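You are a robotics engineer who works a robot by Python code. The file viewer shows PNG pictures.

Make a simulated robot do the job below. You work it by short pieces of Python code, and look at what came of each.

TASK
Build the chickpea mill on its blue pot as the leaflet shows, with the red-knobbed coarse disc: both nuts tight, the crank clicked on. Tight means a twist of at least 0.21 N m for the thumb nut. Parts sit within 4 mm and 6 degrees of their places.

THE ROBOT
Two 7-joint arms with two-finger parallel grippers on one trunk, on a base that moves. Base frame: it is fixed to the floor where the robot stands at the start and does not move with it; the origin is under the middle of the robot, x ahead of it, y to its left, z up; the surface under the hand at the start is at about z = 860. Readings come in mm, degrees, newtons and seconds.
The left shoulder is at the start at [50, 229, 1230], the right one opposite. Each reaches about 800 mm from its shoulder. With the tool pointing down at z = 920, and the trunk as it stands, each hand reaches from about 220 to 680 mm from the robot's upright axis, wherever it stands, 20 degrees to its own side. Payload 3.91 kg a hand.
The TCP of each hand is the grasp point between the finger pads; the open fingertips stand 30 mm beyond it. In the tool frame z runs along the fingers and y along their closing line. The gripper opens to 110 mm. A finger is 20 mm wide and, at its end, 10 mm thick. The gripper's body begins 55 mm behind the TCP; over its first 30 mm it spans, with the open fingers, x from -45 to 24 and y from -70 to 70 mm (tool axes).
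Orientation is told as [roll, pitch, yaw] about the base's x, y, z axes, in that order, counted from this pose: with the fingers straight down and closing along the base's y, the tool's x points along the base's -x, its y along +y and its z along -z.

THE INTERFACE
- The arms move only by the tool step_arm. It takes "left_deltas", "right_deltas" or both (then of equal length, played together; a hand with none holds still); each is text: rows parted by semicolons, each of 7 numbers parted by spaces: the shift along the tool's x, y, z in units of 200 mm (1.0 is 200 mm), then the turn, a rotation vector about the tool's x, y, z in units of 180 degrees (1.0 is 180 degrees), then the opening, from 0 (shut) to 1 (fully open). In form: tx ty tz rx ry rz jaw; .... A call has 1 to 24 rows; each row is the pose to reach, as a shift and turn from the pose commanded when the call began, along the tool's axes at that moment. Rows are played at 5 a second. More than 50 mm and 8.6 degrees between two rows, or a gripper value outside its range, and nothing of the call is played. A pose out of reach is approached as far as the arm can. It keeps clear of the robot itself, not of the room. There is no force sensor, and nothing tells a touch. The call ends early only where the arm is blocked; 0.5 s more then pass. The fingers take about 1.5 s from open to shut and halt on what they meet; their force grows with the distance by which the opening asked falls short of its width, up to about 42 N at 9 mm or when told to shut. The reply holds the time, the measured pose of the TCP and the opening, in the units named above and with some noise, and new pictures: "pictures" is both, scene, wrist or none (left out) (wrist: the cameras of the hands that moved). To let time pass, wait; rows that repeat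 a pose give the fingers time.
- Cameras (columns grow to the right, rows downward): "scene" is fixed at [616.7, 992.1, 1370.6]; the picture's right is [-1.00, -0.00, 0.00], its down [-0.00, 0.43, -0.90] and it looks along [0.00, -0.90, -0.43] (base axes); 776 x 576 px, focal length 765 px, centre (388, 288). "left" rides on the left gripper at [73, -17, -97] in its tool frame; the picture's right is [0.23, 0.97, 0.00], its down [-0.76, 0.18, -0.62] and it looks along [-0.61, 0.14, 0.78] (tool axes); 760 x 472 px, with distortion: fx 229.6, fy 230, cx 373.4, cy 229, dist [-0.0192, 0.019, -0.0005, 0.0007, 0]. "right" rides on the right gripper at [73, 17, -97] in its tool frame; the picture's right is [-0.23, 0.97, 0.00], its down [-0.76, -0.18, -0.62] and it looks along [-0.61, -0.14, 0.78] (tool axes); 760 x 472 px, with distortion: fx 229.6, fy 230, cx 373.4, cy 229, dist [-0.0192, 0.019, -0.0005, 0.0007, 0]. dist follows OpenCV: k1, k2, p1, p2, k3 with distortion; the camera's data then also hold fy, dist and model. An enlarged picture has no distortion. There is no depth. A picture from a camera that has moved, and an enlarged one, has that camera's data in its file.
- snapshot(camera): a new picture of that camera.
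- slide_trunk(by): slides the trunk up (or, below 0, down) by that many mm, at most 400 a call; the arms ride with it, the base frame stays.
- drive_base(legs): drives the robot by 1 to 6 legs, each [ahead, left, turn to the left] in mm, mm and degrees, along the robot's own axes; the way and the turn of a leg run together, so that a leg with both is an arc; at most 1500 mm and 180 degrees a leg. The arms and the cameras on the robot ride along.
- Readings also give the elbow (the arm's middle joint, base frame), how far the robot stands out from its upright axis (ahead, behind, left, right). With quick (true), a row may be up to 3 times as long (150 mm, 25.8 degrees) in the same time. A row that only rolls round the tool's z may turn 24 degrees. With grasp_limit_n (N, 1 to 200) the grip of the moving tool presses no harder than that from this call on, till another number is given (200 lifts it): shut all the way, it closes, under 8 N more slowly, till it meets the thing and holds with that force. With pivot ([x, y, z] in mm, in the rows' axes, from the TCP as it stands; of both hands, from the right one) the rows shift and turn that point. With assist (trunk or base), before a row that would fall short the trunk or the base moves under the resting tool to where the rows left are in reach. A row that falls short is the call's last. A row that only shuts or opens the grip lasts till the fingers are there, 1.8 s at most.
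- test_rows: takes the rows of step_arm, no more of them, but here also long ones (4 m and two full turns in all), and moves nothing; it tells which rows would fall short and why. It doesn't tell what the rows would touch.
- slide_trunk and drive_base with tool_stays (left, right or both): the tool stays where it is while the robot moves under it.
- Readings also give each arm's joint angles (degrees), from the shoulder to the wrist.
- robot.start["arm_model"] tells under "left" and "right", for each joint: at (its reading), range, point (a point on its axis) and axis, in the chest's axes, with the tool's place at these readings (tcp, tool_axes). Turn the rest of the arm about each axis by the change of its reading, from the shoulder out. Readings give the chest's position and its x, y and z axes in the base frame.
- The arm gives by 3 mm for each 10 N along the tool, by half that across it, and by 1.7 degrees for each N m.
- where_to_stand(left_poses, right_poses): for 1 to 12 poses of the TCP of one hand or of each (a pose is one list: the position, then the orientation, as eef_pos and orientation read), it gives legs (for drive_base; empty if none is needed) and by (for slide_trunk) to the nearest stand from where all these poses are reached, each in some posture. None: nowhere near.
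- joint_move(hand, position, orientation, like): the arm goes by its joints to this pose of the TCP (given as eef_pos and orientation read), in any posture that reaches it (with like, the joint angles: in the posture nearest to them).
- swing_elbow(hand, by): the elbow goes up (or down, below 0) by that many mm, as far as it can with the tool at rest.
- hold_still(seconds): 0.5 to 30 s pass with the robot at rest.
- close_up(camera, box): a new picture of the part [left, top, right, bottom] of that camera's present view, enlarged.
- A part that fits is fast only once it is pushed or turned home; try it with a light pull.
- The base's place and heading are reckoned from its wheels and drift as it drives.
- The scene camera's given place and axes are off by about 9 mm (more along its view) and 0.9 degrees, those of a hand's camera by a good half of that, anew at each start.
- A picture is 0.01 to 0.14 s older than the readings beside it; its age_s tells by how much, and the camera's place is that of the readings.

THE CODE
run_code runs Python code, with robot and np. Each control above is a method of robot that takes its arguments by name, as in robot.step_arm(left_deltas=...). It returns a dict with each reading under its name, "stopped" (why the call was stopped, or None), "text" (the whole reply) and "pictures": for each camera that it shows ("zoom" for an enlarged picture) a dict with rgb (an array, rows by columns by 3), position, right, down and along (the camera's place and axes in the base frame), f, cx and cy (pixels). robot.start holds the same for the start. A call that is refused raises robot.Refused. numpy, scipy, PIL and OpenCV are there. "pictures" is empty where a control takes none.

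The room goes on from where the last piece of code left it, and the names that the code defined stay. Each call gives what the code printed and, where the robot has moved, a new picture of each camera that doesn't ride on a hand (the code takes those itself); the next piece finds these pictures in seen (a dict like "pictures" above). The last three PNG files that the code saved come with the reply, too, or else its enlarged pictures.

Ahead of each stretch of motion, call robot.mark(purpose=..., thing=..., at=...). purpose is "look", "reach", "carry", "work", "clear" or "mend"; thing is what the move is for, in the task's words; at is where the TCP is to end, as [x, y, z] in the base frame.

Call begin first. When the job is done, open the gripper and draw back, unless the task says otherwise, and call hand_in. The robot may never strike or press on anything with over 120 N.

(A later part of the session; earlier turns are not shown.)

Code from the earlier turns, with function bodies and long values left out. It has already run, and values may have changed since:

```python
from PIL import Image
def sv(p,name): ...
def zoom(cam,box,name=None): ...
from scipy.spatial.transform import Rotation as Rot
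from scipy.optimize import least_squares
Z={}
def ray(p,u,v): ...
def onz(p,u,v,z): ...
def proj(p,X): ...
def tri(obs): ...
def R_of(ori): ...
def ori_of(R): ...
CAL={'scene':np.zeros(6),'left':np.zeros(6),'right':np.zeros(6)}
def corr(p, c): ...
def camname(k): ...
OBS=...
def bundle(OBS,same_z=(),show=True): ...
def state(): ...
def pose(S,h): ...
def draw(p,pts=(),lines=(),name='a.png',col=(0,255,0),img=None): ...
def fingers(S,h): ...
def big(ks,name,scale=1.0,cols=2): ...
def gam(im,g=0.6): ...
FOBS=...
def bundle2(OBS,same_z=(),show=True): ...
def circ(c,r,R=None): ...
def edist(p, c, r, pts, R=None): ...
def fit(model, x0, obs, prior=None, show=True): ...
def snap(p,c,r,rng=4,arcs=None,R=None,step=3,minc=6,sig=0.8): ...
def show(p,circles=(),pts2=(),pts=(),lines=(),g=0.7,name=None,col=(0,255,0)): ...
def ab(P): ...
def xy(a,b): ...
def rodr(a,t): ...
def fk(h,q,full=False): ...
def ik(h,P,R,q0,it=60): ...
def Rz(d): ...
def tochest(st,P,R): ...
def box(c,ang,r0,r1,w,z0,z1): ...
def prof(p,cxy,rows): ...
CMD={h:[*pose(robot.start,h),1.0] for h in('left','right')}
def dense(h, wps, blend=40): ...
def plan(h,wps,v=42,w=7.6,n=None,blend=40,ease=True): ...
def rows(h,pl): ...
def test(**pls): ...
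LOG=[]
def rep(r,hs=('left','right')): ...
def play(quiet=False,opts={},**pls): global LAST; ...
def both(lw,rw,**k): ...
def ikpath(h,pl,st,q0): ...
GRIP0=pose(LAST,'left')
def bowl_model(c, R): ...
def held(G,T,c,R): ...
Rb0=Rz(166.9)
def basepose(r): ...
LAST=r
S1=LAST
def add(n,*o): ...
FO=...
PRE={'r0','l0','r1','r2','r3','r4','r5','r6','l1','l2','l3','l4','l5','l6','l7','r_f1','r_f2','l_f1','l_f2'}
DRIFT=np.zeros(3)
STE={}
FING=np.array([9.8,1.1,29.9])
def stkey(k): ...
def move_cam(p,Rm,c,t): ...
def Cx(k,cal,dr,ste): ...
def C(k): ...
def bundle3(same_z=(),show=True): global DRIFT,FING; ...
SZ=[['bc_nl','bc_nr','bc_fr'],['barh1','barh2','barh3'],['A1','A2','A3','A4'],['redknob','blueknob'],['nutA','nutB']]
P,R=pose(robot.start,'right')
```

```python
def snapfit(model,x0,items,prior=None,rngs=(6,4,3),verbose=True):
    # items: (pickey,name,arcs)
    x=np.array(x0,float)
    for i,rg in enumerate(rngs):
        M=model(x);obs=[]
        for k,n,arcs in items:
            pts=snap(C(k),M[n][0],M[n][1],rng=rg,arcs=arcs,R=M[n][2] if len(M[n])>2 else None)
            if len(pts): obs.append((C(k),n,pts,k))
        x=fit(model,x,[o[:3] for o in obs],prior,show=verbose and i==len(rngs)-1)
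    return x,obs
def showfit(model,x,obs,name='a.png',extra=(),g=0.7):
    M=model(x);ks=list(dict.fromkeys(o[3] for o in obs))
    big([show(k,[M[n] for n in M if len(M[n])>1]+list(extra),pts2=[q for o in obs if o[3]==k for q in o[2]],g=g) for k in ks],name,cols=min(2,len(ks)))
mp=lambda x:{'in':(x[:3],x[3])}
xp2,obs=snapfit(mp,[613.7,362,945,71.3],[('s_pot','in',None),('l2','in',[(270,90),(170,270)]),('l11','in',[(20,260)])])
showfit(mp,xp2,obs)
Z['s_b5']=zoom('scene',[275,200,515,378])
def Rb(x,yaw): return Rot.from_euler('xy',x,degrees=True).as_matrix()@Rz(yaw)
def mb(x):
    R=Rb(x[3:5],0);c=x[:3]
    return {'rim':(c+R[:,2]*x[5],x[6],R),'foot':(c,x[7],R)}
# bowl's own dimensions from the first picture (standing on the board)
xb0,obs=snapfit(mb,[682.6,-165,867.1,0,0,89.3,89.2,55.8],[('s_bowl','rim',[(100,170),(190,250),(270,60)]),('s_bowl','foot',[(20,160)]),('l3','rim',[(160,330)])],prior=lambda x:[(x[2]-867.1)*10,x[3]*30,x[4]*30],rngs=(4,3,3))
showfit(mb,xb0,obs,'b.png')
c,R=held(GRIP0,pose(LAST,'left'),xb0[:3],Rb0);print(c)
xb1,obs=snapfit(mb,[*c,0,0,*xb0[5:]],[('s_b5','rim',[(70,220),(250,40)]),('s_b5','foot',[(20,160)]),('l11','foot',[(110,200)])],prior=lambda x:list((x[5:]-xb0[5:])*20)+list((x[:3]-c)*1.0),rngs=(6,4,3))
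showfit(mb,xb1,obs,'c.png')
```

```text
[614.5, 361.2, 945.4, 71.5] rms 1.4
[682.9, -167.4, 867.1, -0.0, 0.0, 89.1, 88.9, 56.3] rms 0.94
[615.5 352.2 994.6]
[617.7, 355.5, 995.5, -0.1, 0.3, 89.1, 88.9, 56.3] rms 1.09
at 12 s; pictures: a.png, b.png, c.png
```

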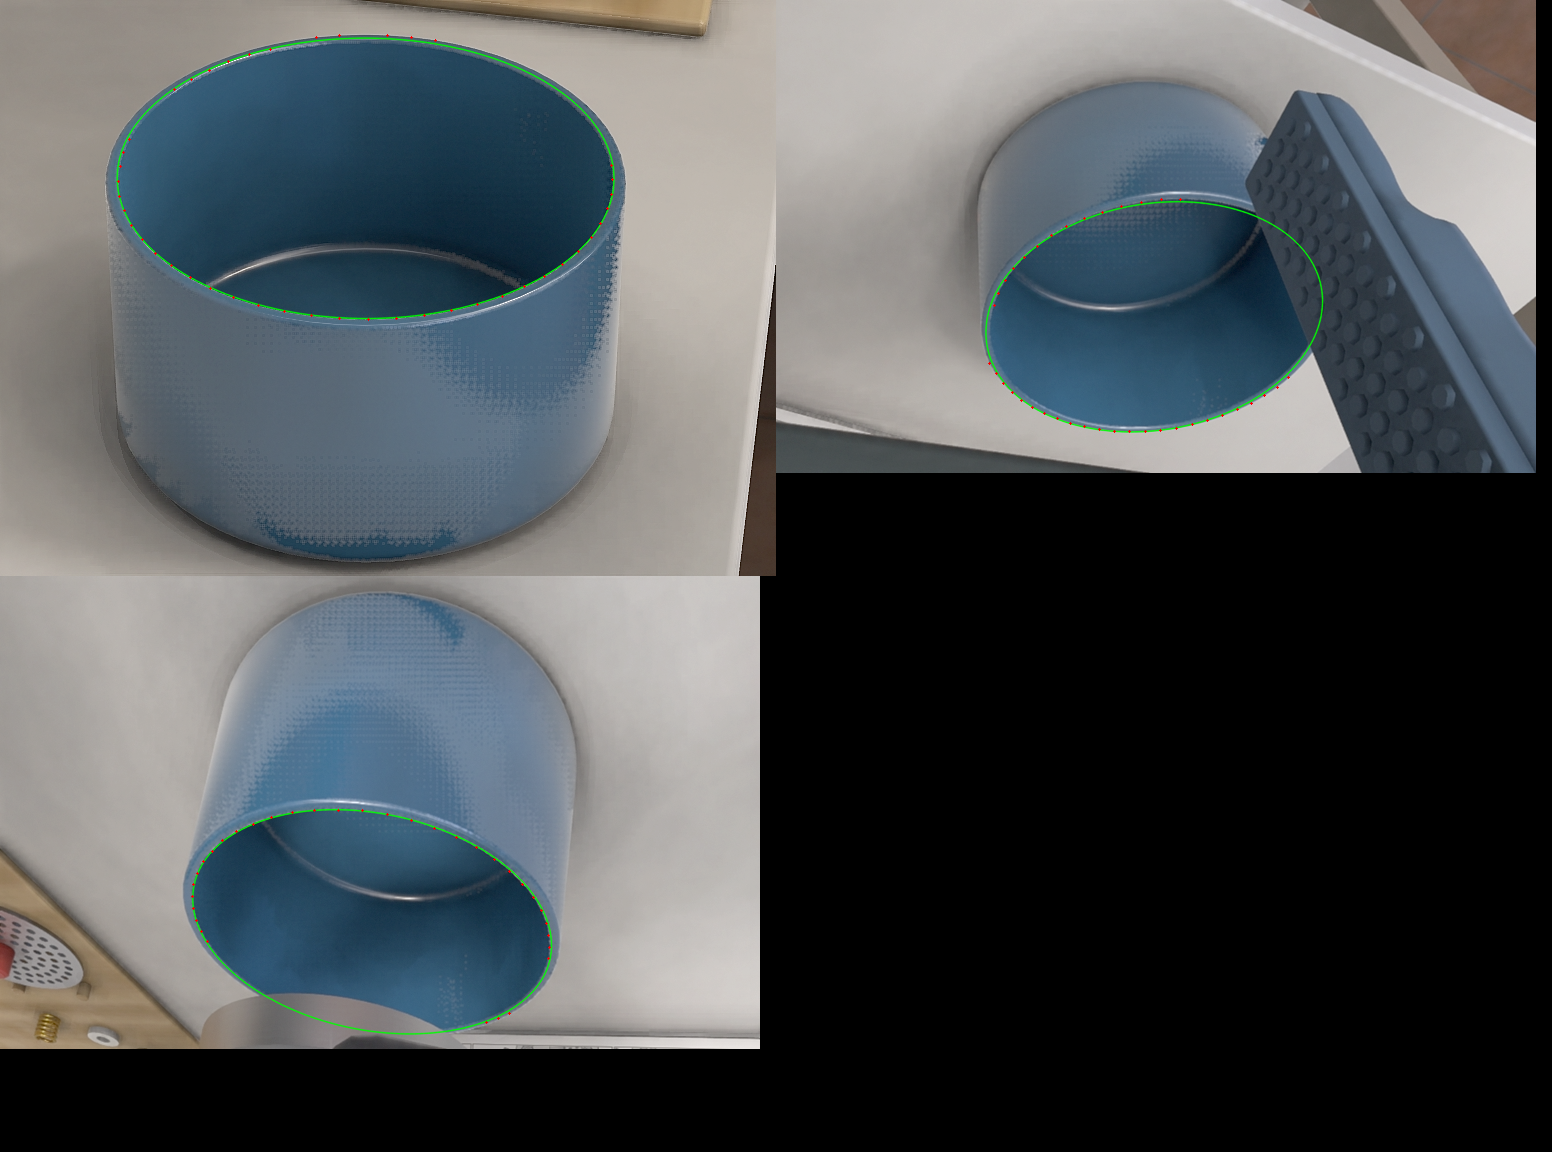

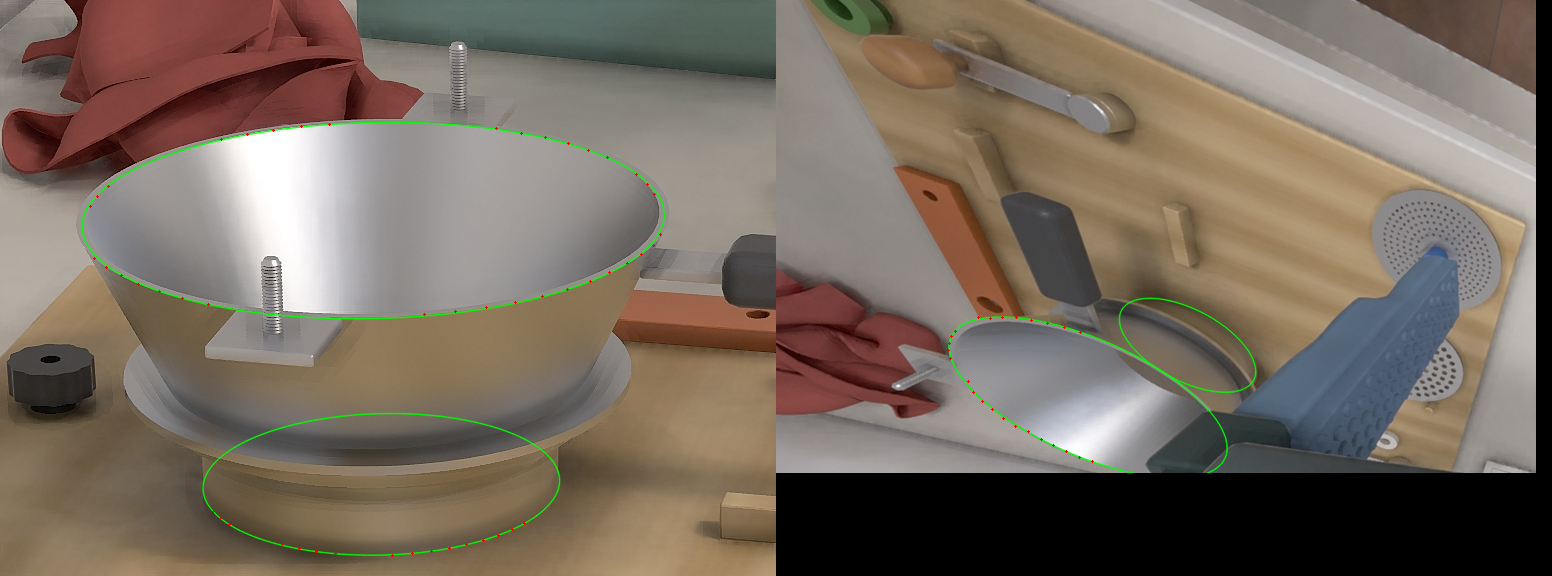

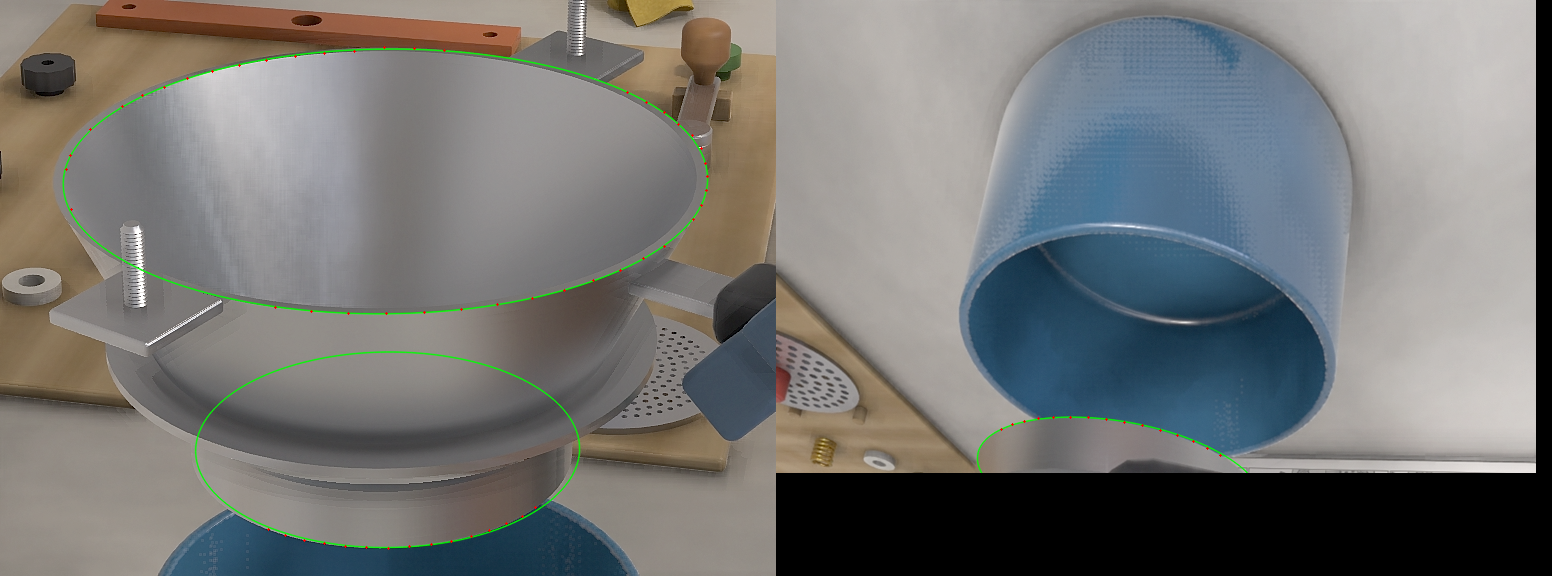

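```python
pl=plan('left',[(CMD['left'][0]+[-4.5,5.5,-30],None,0),(CMD['left'][0]+[-4.5,5.5,-76],None,0)],v=24)
r=test(left=pl)
if 'every row' in r['text']:
    play(left=pl)
    Z['s_b6']=zoom('scene',[285,270,515,441]);Z['l15']=zoom('left',[265,60,495,250])
    c=np.array([614.6,361.2,919.5])
    big([show(k,[(xp2[:3],74.4),(c+[0,0,39],79),(c+[0,0,89.3],90.2)]) for k in['s_b6','l15']]+[show('s_b6'),show('l15')],'a.png')
```

```text
every row is in reach
left t 14.3 pos [ 504.6  438.5 1000.1] ori [0.1, -40.0, -35.8] gap 26.0 | meas-cmd [ 0.9 -0.9 -0.5] [-0.   0.1 -0.3] q [81, 63, -101, 137, -126, 44, -150]
at 14 s; pictures: scene, a.png
```

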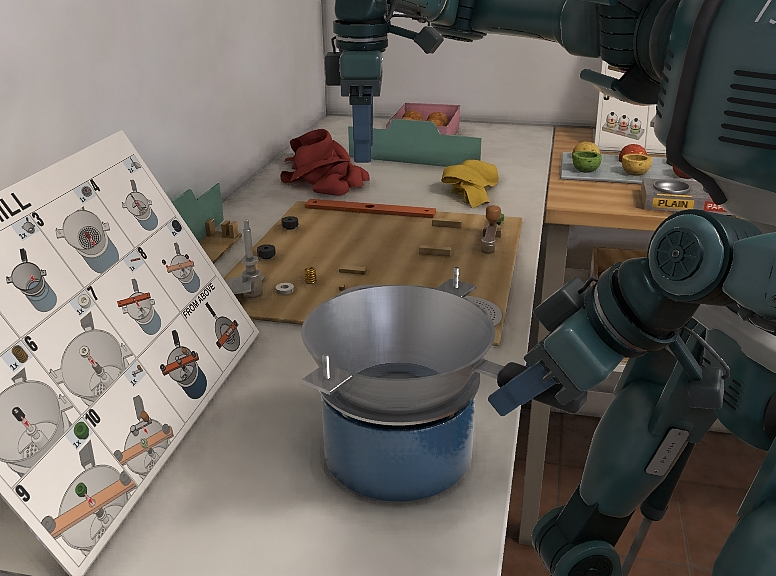

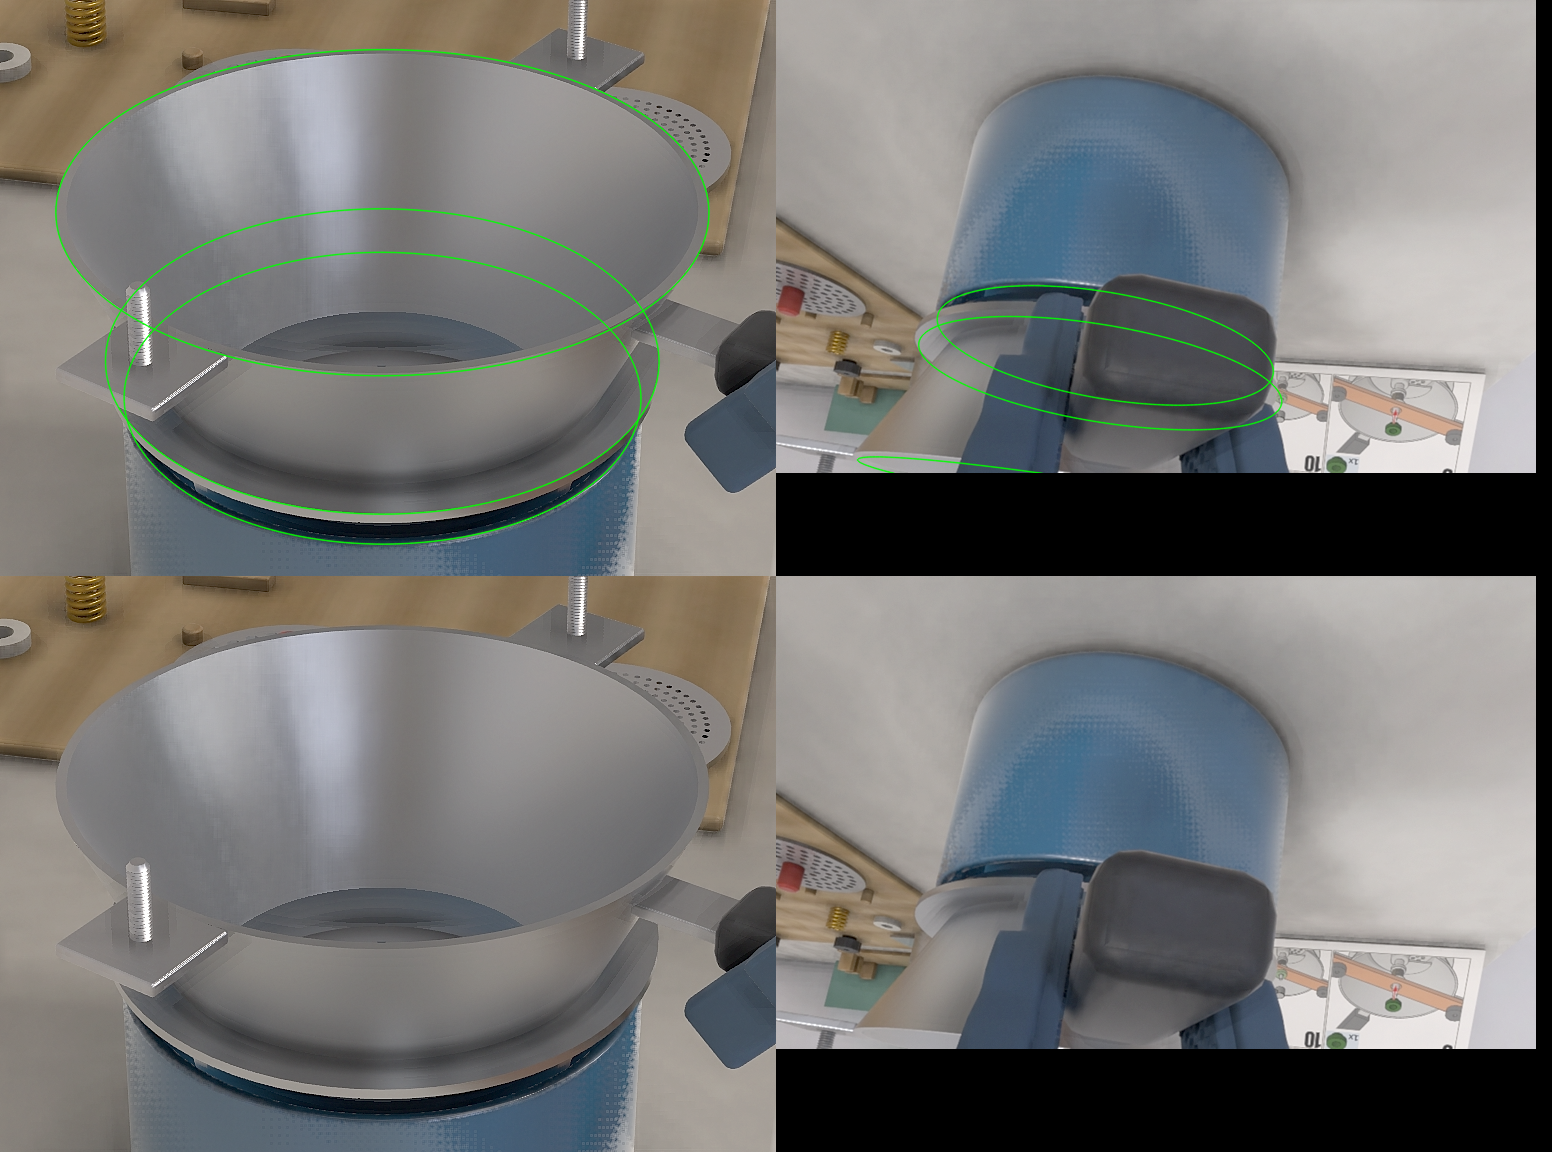

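```python
play(left=plan('left',[(CMD['left'][0]+[0,0.3,-10.5],None,0)],v=5))
Z['s_b7']=zoom('scene',[285,275,515,446]);Z['l16']=zoom('left',[265,120,395,200])
c=np.array([614.6,361.2,909.2])
big([show(k,[(c+[0,0,39],79),(c+[0,0,89.3],90.2)]) for k in['s_b7','l16']]+[show('s_b7'),show('l16')],'a.png')
```

```text
left t 15.3 pos [504.6 438.4 990.6] ori [0.2, -40.1, -35.7] gap 26.0 | meas-cmd [ 0.9 -1.3  0.5] [ 0.  -0.  -0.1] q [79, 63, -101, 136, -128, 43, -150]
at 15 s; pictures: scene, a.png
```

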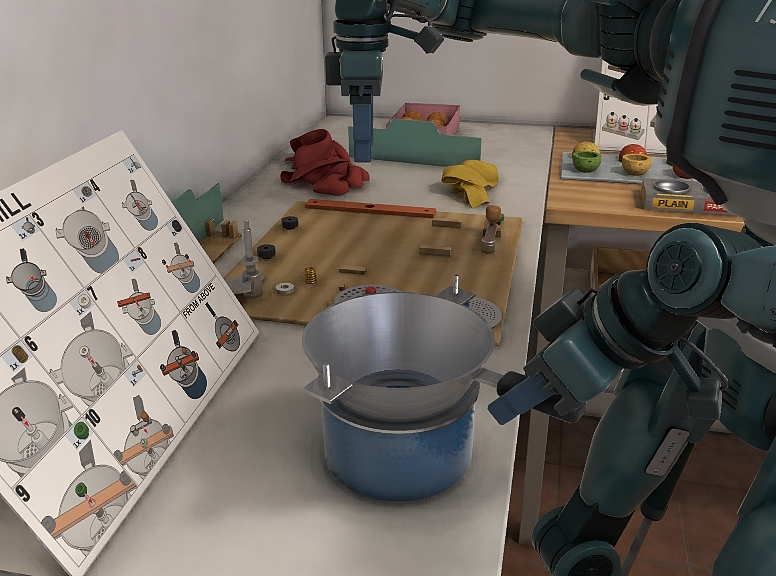

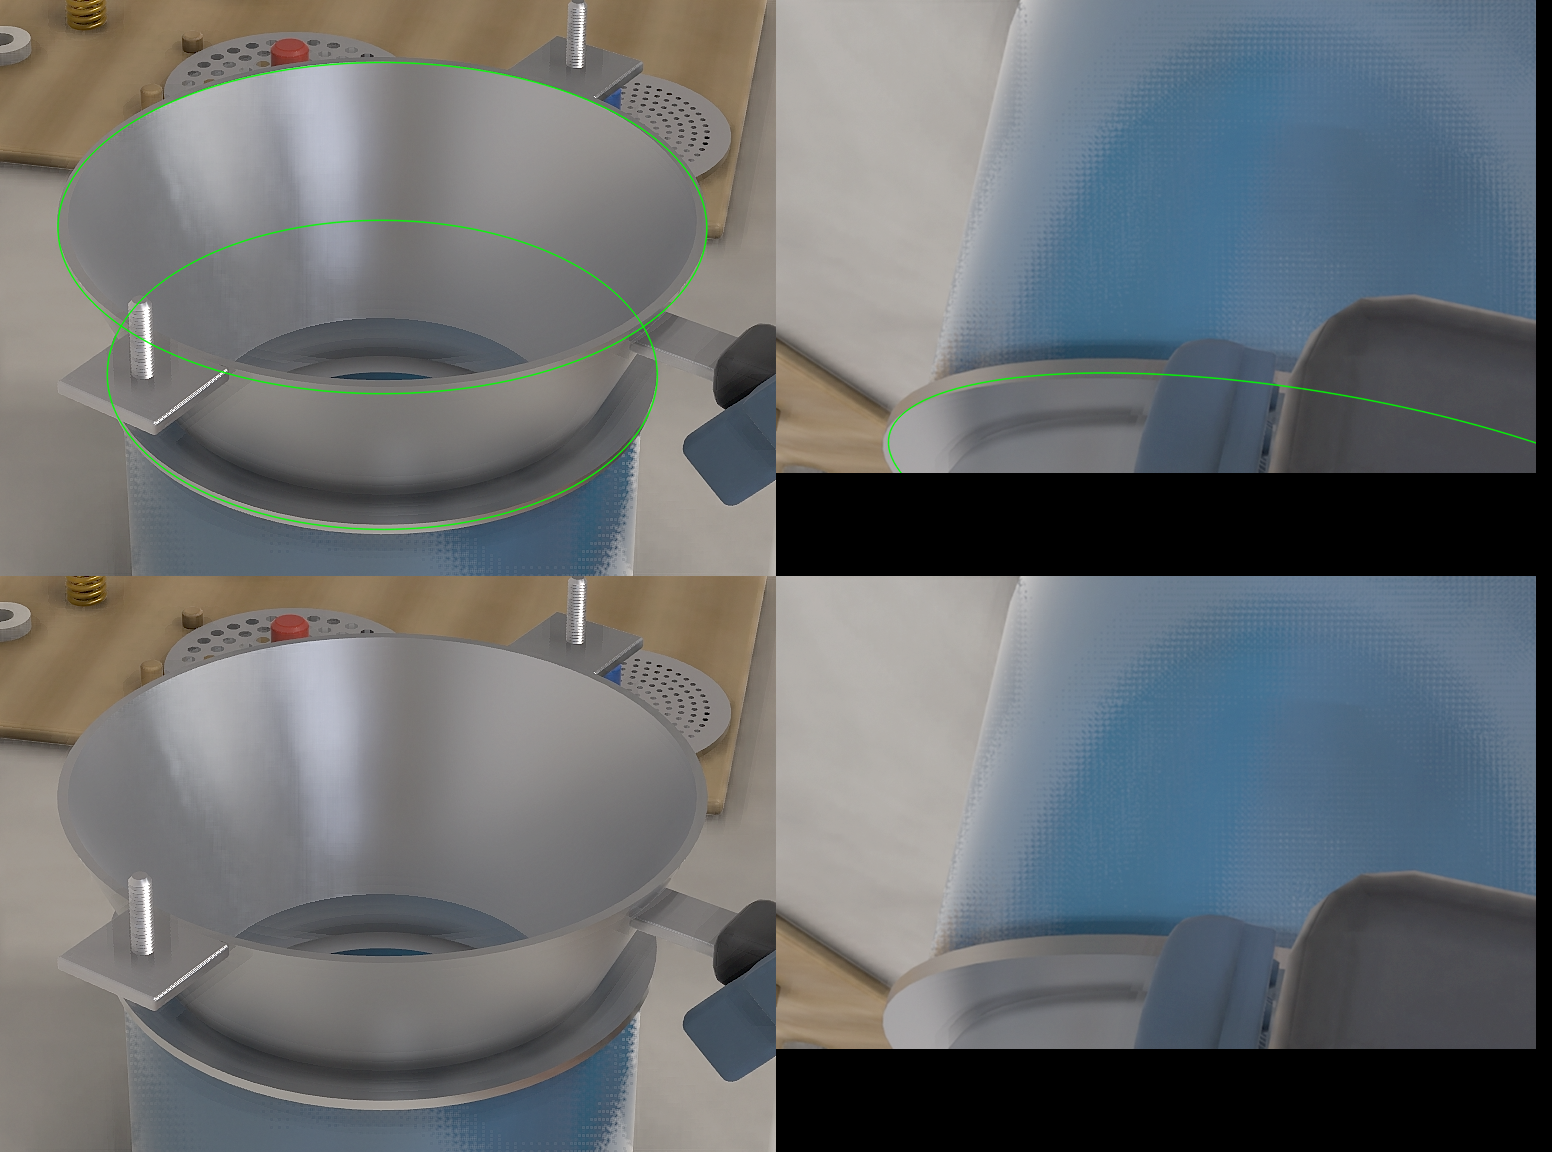

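```python
HOLD=[CMD['left'][0].copy(),CMD['left'][1].copy()]
AX=np.array([614.6,361.2,0]);hdir=np.array([np.cos(np.radians(144.4)),np.sin(np.radians(144.4)),0])
WAIT=AX+hdir*168+[0,0,1045];RW=R_of([0,-32,-35.6])
pl=[(CMD['left'][0],CMD['left'][1],0.42)]
CMD['left'][2]=0.42
pl+=plan('left',[(HOLD[0]+hdir*12+[0,0,28],[0,-37,-35.6],0.65),(WAIT,RW,0.9)],v=25)
CMD['left'][2]=0
r=test(left=pl)
plr=plan('right',[([649,45.7,945],[0,0,20],0.36)],v=40)
r2=test(right=plr)
if 'every row' in r['text'] and 'every row' in r2['text']:
    robot.mark(purpose='clear',thing='mill bowl',at=WAIT.tolist())
    play(left=pl)
    robot.mark(purpose='reach',thing='red-knobbed coarse disc',at=[649,45.7,904])
    play(right=plr)
    Z['s_b8']=zoom('scene',[285,265,515,436]);Z['l17']=zoom('left',[250,110,510,290]);Z['r15']=zoom('right',[290,90,490,280]);Z['s_k']=zoom('scene',[310,220,440,316])
    c=np.array([614.6,361.2,909.8])
    big([show(k,[(c+[0,0,39],79),(c+[0,0,89.3],90.2)]) for k in['s_b8','l17']]+[show(k,[([649.1,45.7,890.7],6),([649.1,45.7,870.5],52)],lines=fingers(LAST,'right')) for k in['s_k','r15']],'a.png')
```

```text
every row is in reach
every row is in reach
left t 17.8 pos [ 479.   457.3 1044.3] ori [-0.2, -32.0, -35.8] gap 99.3 | meas-cmd [ 1.  -1.7 -0.7] [-0.1  0.1 -0.3] q [92, 67, -99, 140, -106, 55, -157]
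right t 20.0 pos [648.9  45.8 945.7] ori [0.0, 0.0, 20.1] gap 39.5 | meas-cmd [-0.1  0.1  0.7] [-0.  -0.   0.1] q [62, 70, -77, 119, -105, 83, -132]
at 20 s; pictures: scene, a.png
```

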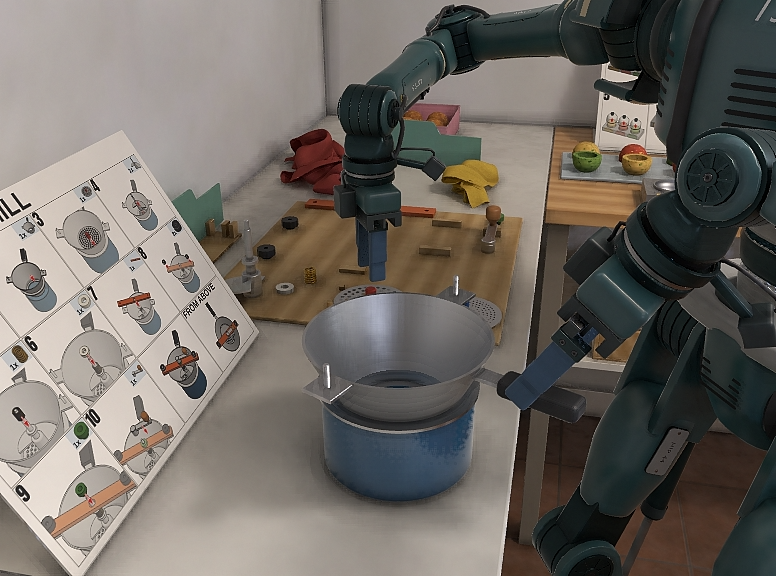

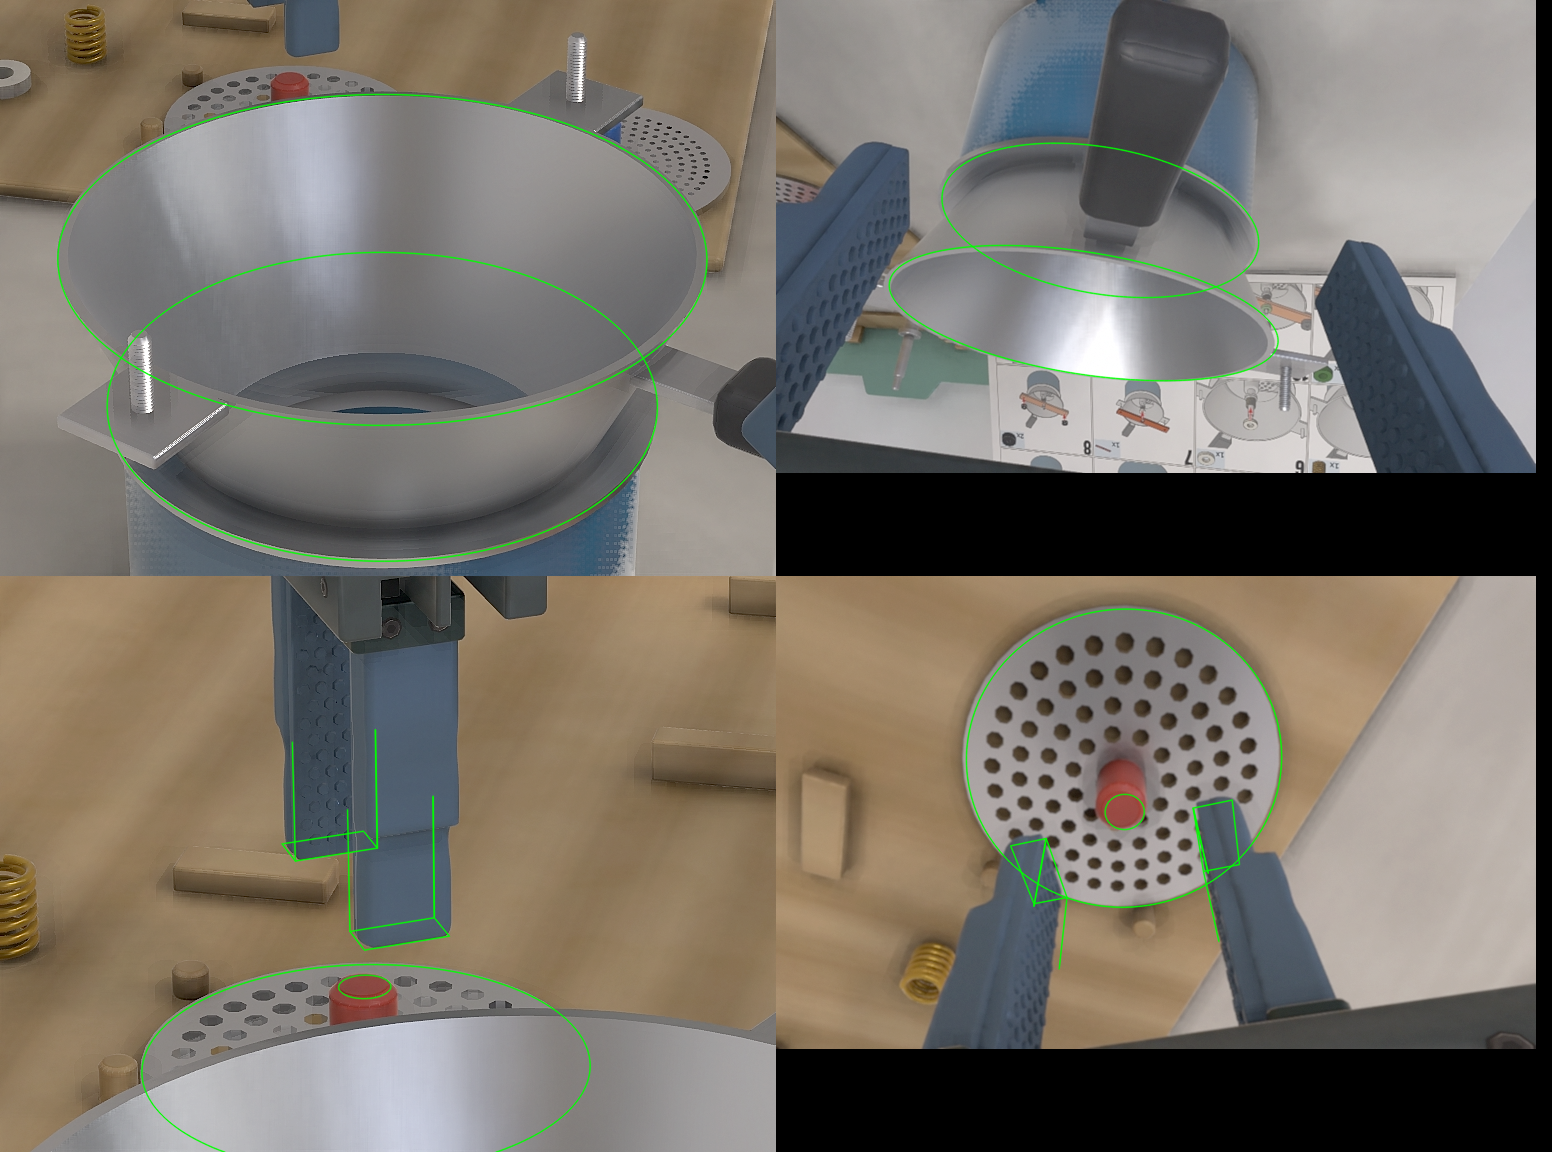

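```python
pl=plan('right',[([649.1,45.7,904],None,0.24)],v=22)
pl+=[(pl[-1][0],pl[-1][1],0.0)]
play(right=pl,opts=dict(grasp_limit_n=25))
Z['r16']=zoom('right',[300,130,480,260])
GD=pose(LAST,'right')
if 11<LAST['right_finger_gap']<17:
    pl=plan('right',[([649,50,1000],None,0),([632,190,1075],None,0),([614.6,361.2,1075],None,0),([614.6,361.2,1020],None,0)],v=42,blend=45)
    r=test(right=pl)
    if 'every row' in r['text']:
        robot.mark(purpose='carry',thing='red-knobbed coarse disc',at=[614.6,361.2,955])
        play(right=pl)
        Z['s_d1']=zoom('scene',[285,245,515,416]);Z['r17']=zoom('right',[230,40,550,290]);Z['l18']=zoom('left',[280,170,480,290])
        P=pose(LAST,'right')[0]
        big([show(k,[(P+[0,0,-33.3],52.3)],lines=fingers(LAST,'right')) for k in['s_d1','r17','l18']]+[show('r16')],'a.png')
```

```text
right t 22.3 pos [649.1  45.4 904.6] ori [0.0, 0.1, 20.1] gap 15.0 | meas-cmd [ 0.  -0.3  0.6] [-0.   0.1  0.1] q [58, 68, -79, 115, -109, 78, -132]
every row is in reach
right t 25.4 pos [ 615.3  360.6 1020.2] ori [-0.2, 0.1, 20.0] gap 0.1 | meas-cmd [ 0.7 -0.6  0.2] [-0.2  0.   0. ] q [80, 13, -83, 90, -99, 95, -105]
at 25 s; pictures: scene, a.png
```

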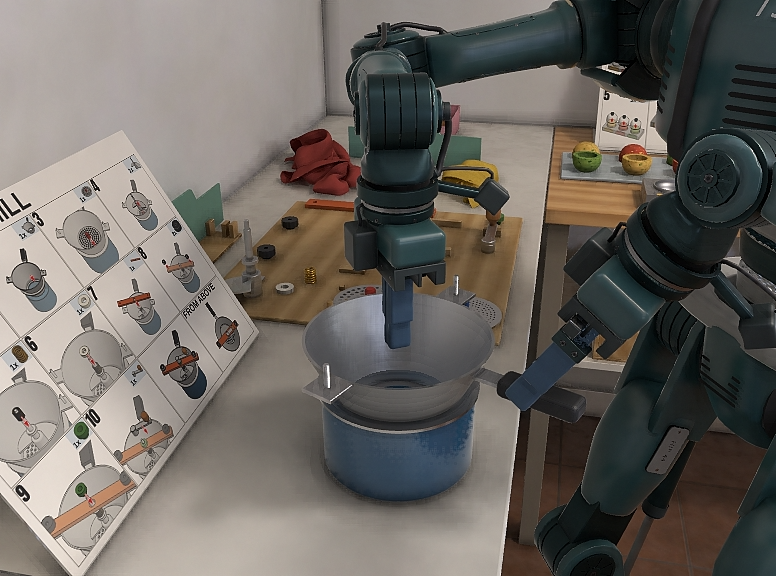

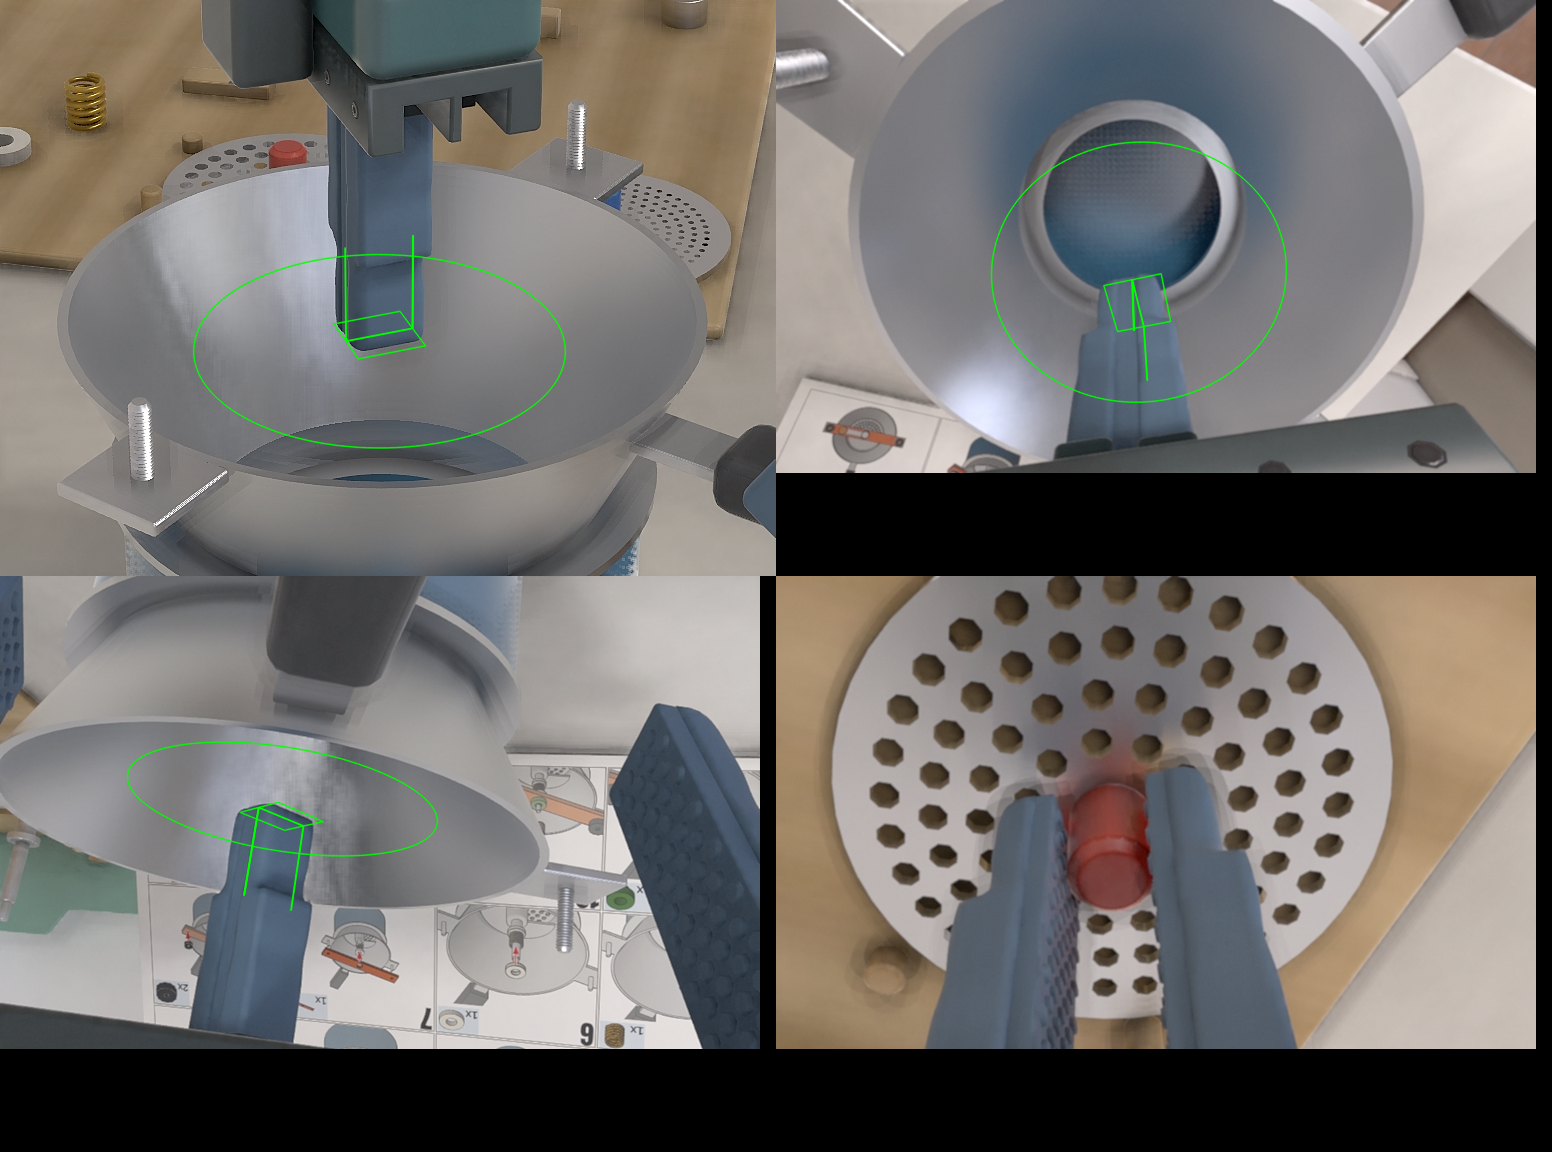

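```python
Z['s_k2']=zoom('scene',[310,220,440,316])
a=Z['s_k']['rgb'][340:470,100:650];b=Z['s_k2']['rgb'][340:470,100:650]
o=np.concatenate([gam(a),gam(b),np.clip(np.abs(a.astype(int)-b)*4,0,255).astype(np.uint8)],0)
Image.fromarray(o).resize((1100,780),Image.LANCZOS).save('a.png')
print(LOG[-2]['text']);print(LOG[-1]['text'])
print(rows('right',[CMD['right']]), [round(p[2],3) for p in pl], [p[0].round().tolist() for p in pl[:4]])
```

```text
clock: 22.3
left_eef_pos: [479.0, 457.4, 1044.3]
left_orientation: [-0.2, -32.0, -35.8]
left_finger_gap: 99.3
left_joint angles: [92.2, 66.6, -99.1, 140.1, -106.6, 54.6, -157.4]
left_elbow: [206.6, 749.1, 1232.1]
right_eef_pos: [649.1, 45.4, 904.6]
right_orientation: [0.0, 0.1, 20.1]
right_finger_gap: 15.0
right_joint angles: [57.7, 67.8, -78.9, 115.4, -109.1, 78.2, -132.3]
right_elbow: [522.1, -215.6, 1162.4]
right joints allow a turn about the tool's z of: [310.0, -40.0]
trunk travel left (down, up): [-451.0, 52.0]
robot x, y, heading: [197.4, 208.4, 19.3]
stands out: [423.0, 295.0, 564.0, 574.0]
chest position: [195.2, 207.8, 1232.4]
chest axes: [[0.9431, 0.3325, 0.0], [-0.3325, 0.9431, 0.0], [0.0, 0.0, 1.0]]
clock: 25.4
left_eef_pos: [479.3, 458.6, 1043.5]
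left_orientation: [-0.2, -32.0, -35.8]
left_finger_gap: 99.3
left_joint angles: [91.6, 66.7, -99.5, 140.0, -107.4, 54.2, -157.4]
left_elbow: [208.0, 748.9, 1235.4]
right_eef_pos: [615.3, 360.6, 1020.2]
right_orientation: [-0.2, 0.1, 20.0]
right_finger_gap: 0.1
right_joint angles: [80.5, 13.0, -82.7, 89.5, -99.4, 95.1, -105.2]
right_elbow: [618.0, 61.0, 1187.8]
right joints allow a turn about the tool's z of: [280.0, -60.0]
trunk travel left (down, up): [-451.0, 52.0]
robot x, y, heading: [197.4, 208.4, 19.3]
stands out: [492.0, 295.0, 565.0, 338.0]
chest position: [195.7, 206.6, 1235.5]
chest axes: [[0.9431, 0.3325, 0.0], [-0.3325, 0.9431, 0.0], [0.0, 0.0, 1.0]]
0.00000 0.00000 0.00000 0.00000 0.00000 0.00000 0.00000 [0.0, 0.0, 0.0, 0.0, 0.0, 0.0, 0.0, 0.0, 0.0, 0.0, 0.0, 0.0, 0.0] [[649.0, 47.0, 925.0], [649.0, 49.0, 964.0], [647.0, 63.0, 999.0], [644.0, 93.0, 1023.0]]
at 25 s; pictures: a.png
```

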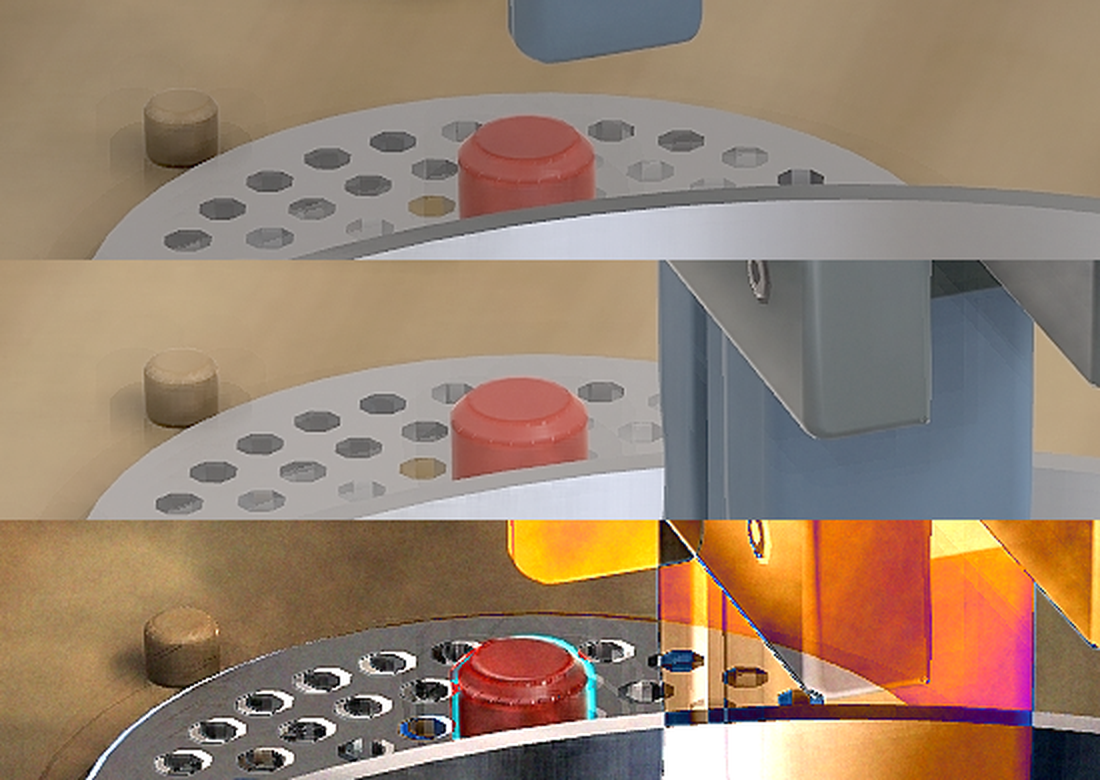

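```python
Z['r17b']=zoom('right',[310,75,450,215])
kn=onz(C('s_k2'),260+100,340+(402-260)/2,890.7);print(kn)
pl=plan('right',[([618,345,1065],None,0.15),([640,150,1050],None,0.3),([649.7,45.5,960],None,0.3),([649.7,45.5,902.8],None,0.24)],v=42,blend=40)
r=test(right=pl)
if 'every row' in r['text']:
    robot.mark(purpose='mend',thing='red-knobbed coarse disc',at=[649.7,45.5,902.8])
    play(right=pl,opts=dict(grasp_limit_n=200))
    Z['r18']=zoom('right',[330,150,450,225])
    Z['s_k3']=zoom('scene',[330,255,410,314])
    big([show(k,lines=fingers(LAST,'right')) for k in['r18','s_k3']]+[show('r17b')],'a.png')
```

```text
[650.1  46.  890.7]
every row is in reach
right t 28.5 pos [647.8  46.5 902. ] ori [-0.1, 0.3, 20.1] gap 26.1 | meas-cmd [-1.9  1.  -0.8] [-0.2  0.2  0.1] q [61, 67, -84, 115, -109, 76, -132]
at 29 s; pictures: scene, a.png
```

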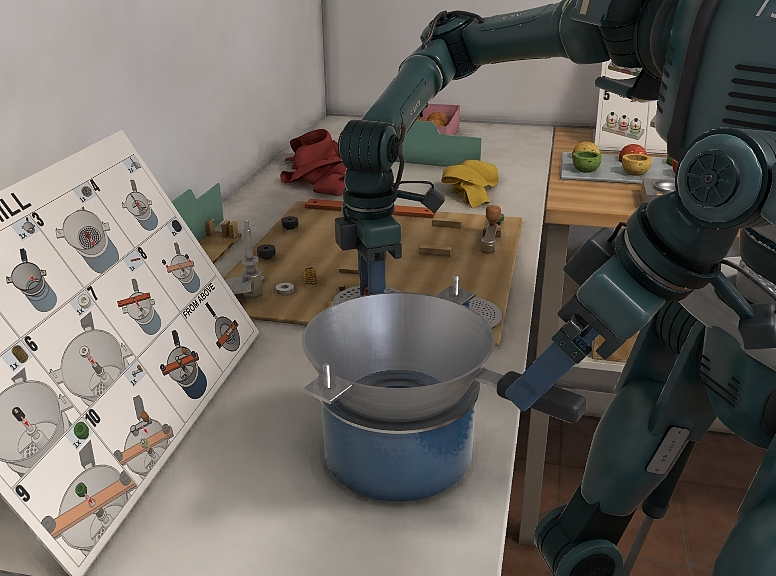

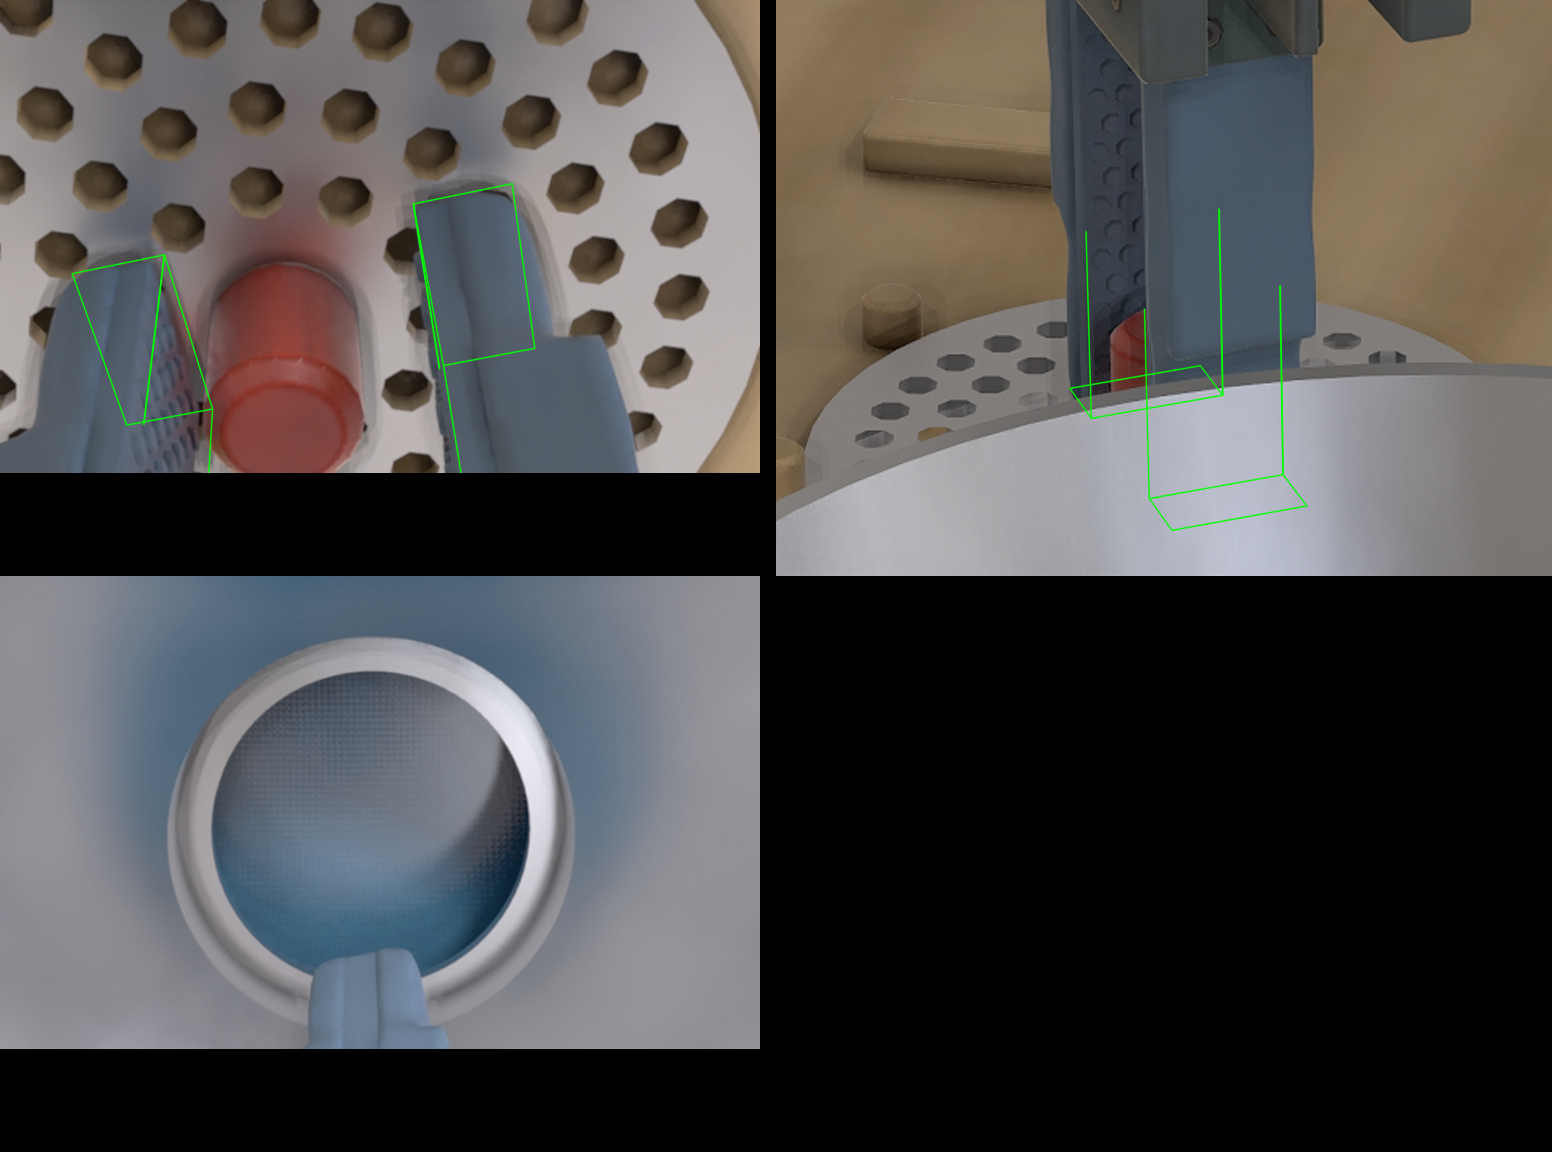

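```python
P=CMD['right'][0]+[1.6,-0.8,0.3];R=CMD['right'][1]
play(right=[(P,R,0.24),(P,R,0.0),(P,R,0.0)])
GD=pose(LAST,'right')
Z['r19']=zoom('right',[300,130,480,260])
play(right=[(P+[0,0,z],R,0.0) for z in(2,7,15)])
Z['r20']=zoom('right',[300,130,480,260])
big([show('r19'),show('r20')],'a.png')
```

```text
right t 29.4 pos [652.   46.6 902.4] ori [-0.1, 0.3, 20.1] gap 15.0 | meas-cmd [ 0.7  1.9 -0.7] [-0.2  0.2  0.1] q [61, 67, -84, 114, -109, 76, -132]
right t 30.4 pos [651.5  43.7 918.9] ori [-0.1, 0.3, 20.1] gap 15.0 | meas-cmd [ 0.2 -1.   0.8] [-0.2  0.2  0.1] q [62, 68, -83, 116, -107, 78, -132]
at 30 s; pictures: scene, a.png
```

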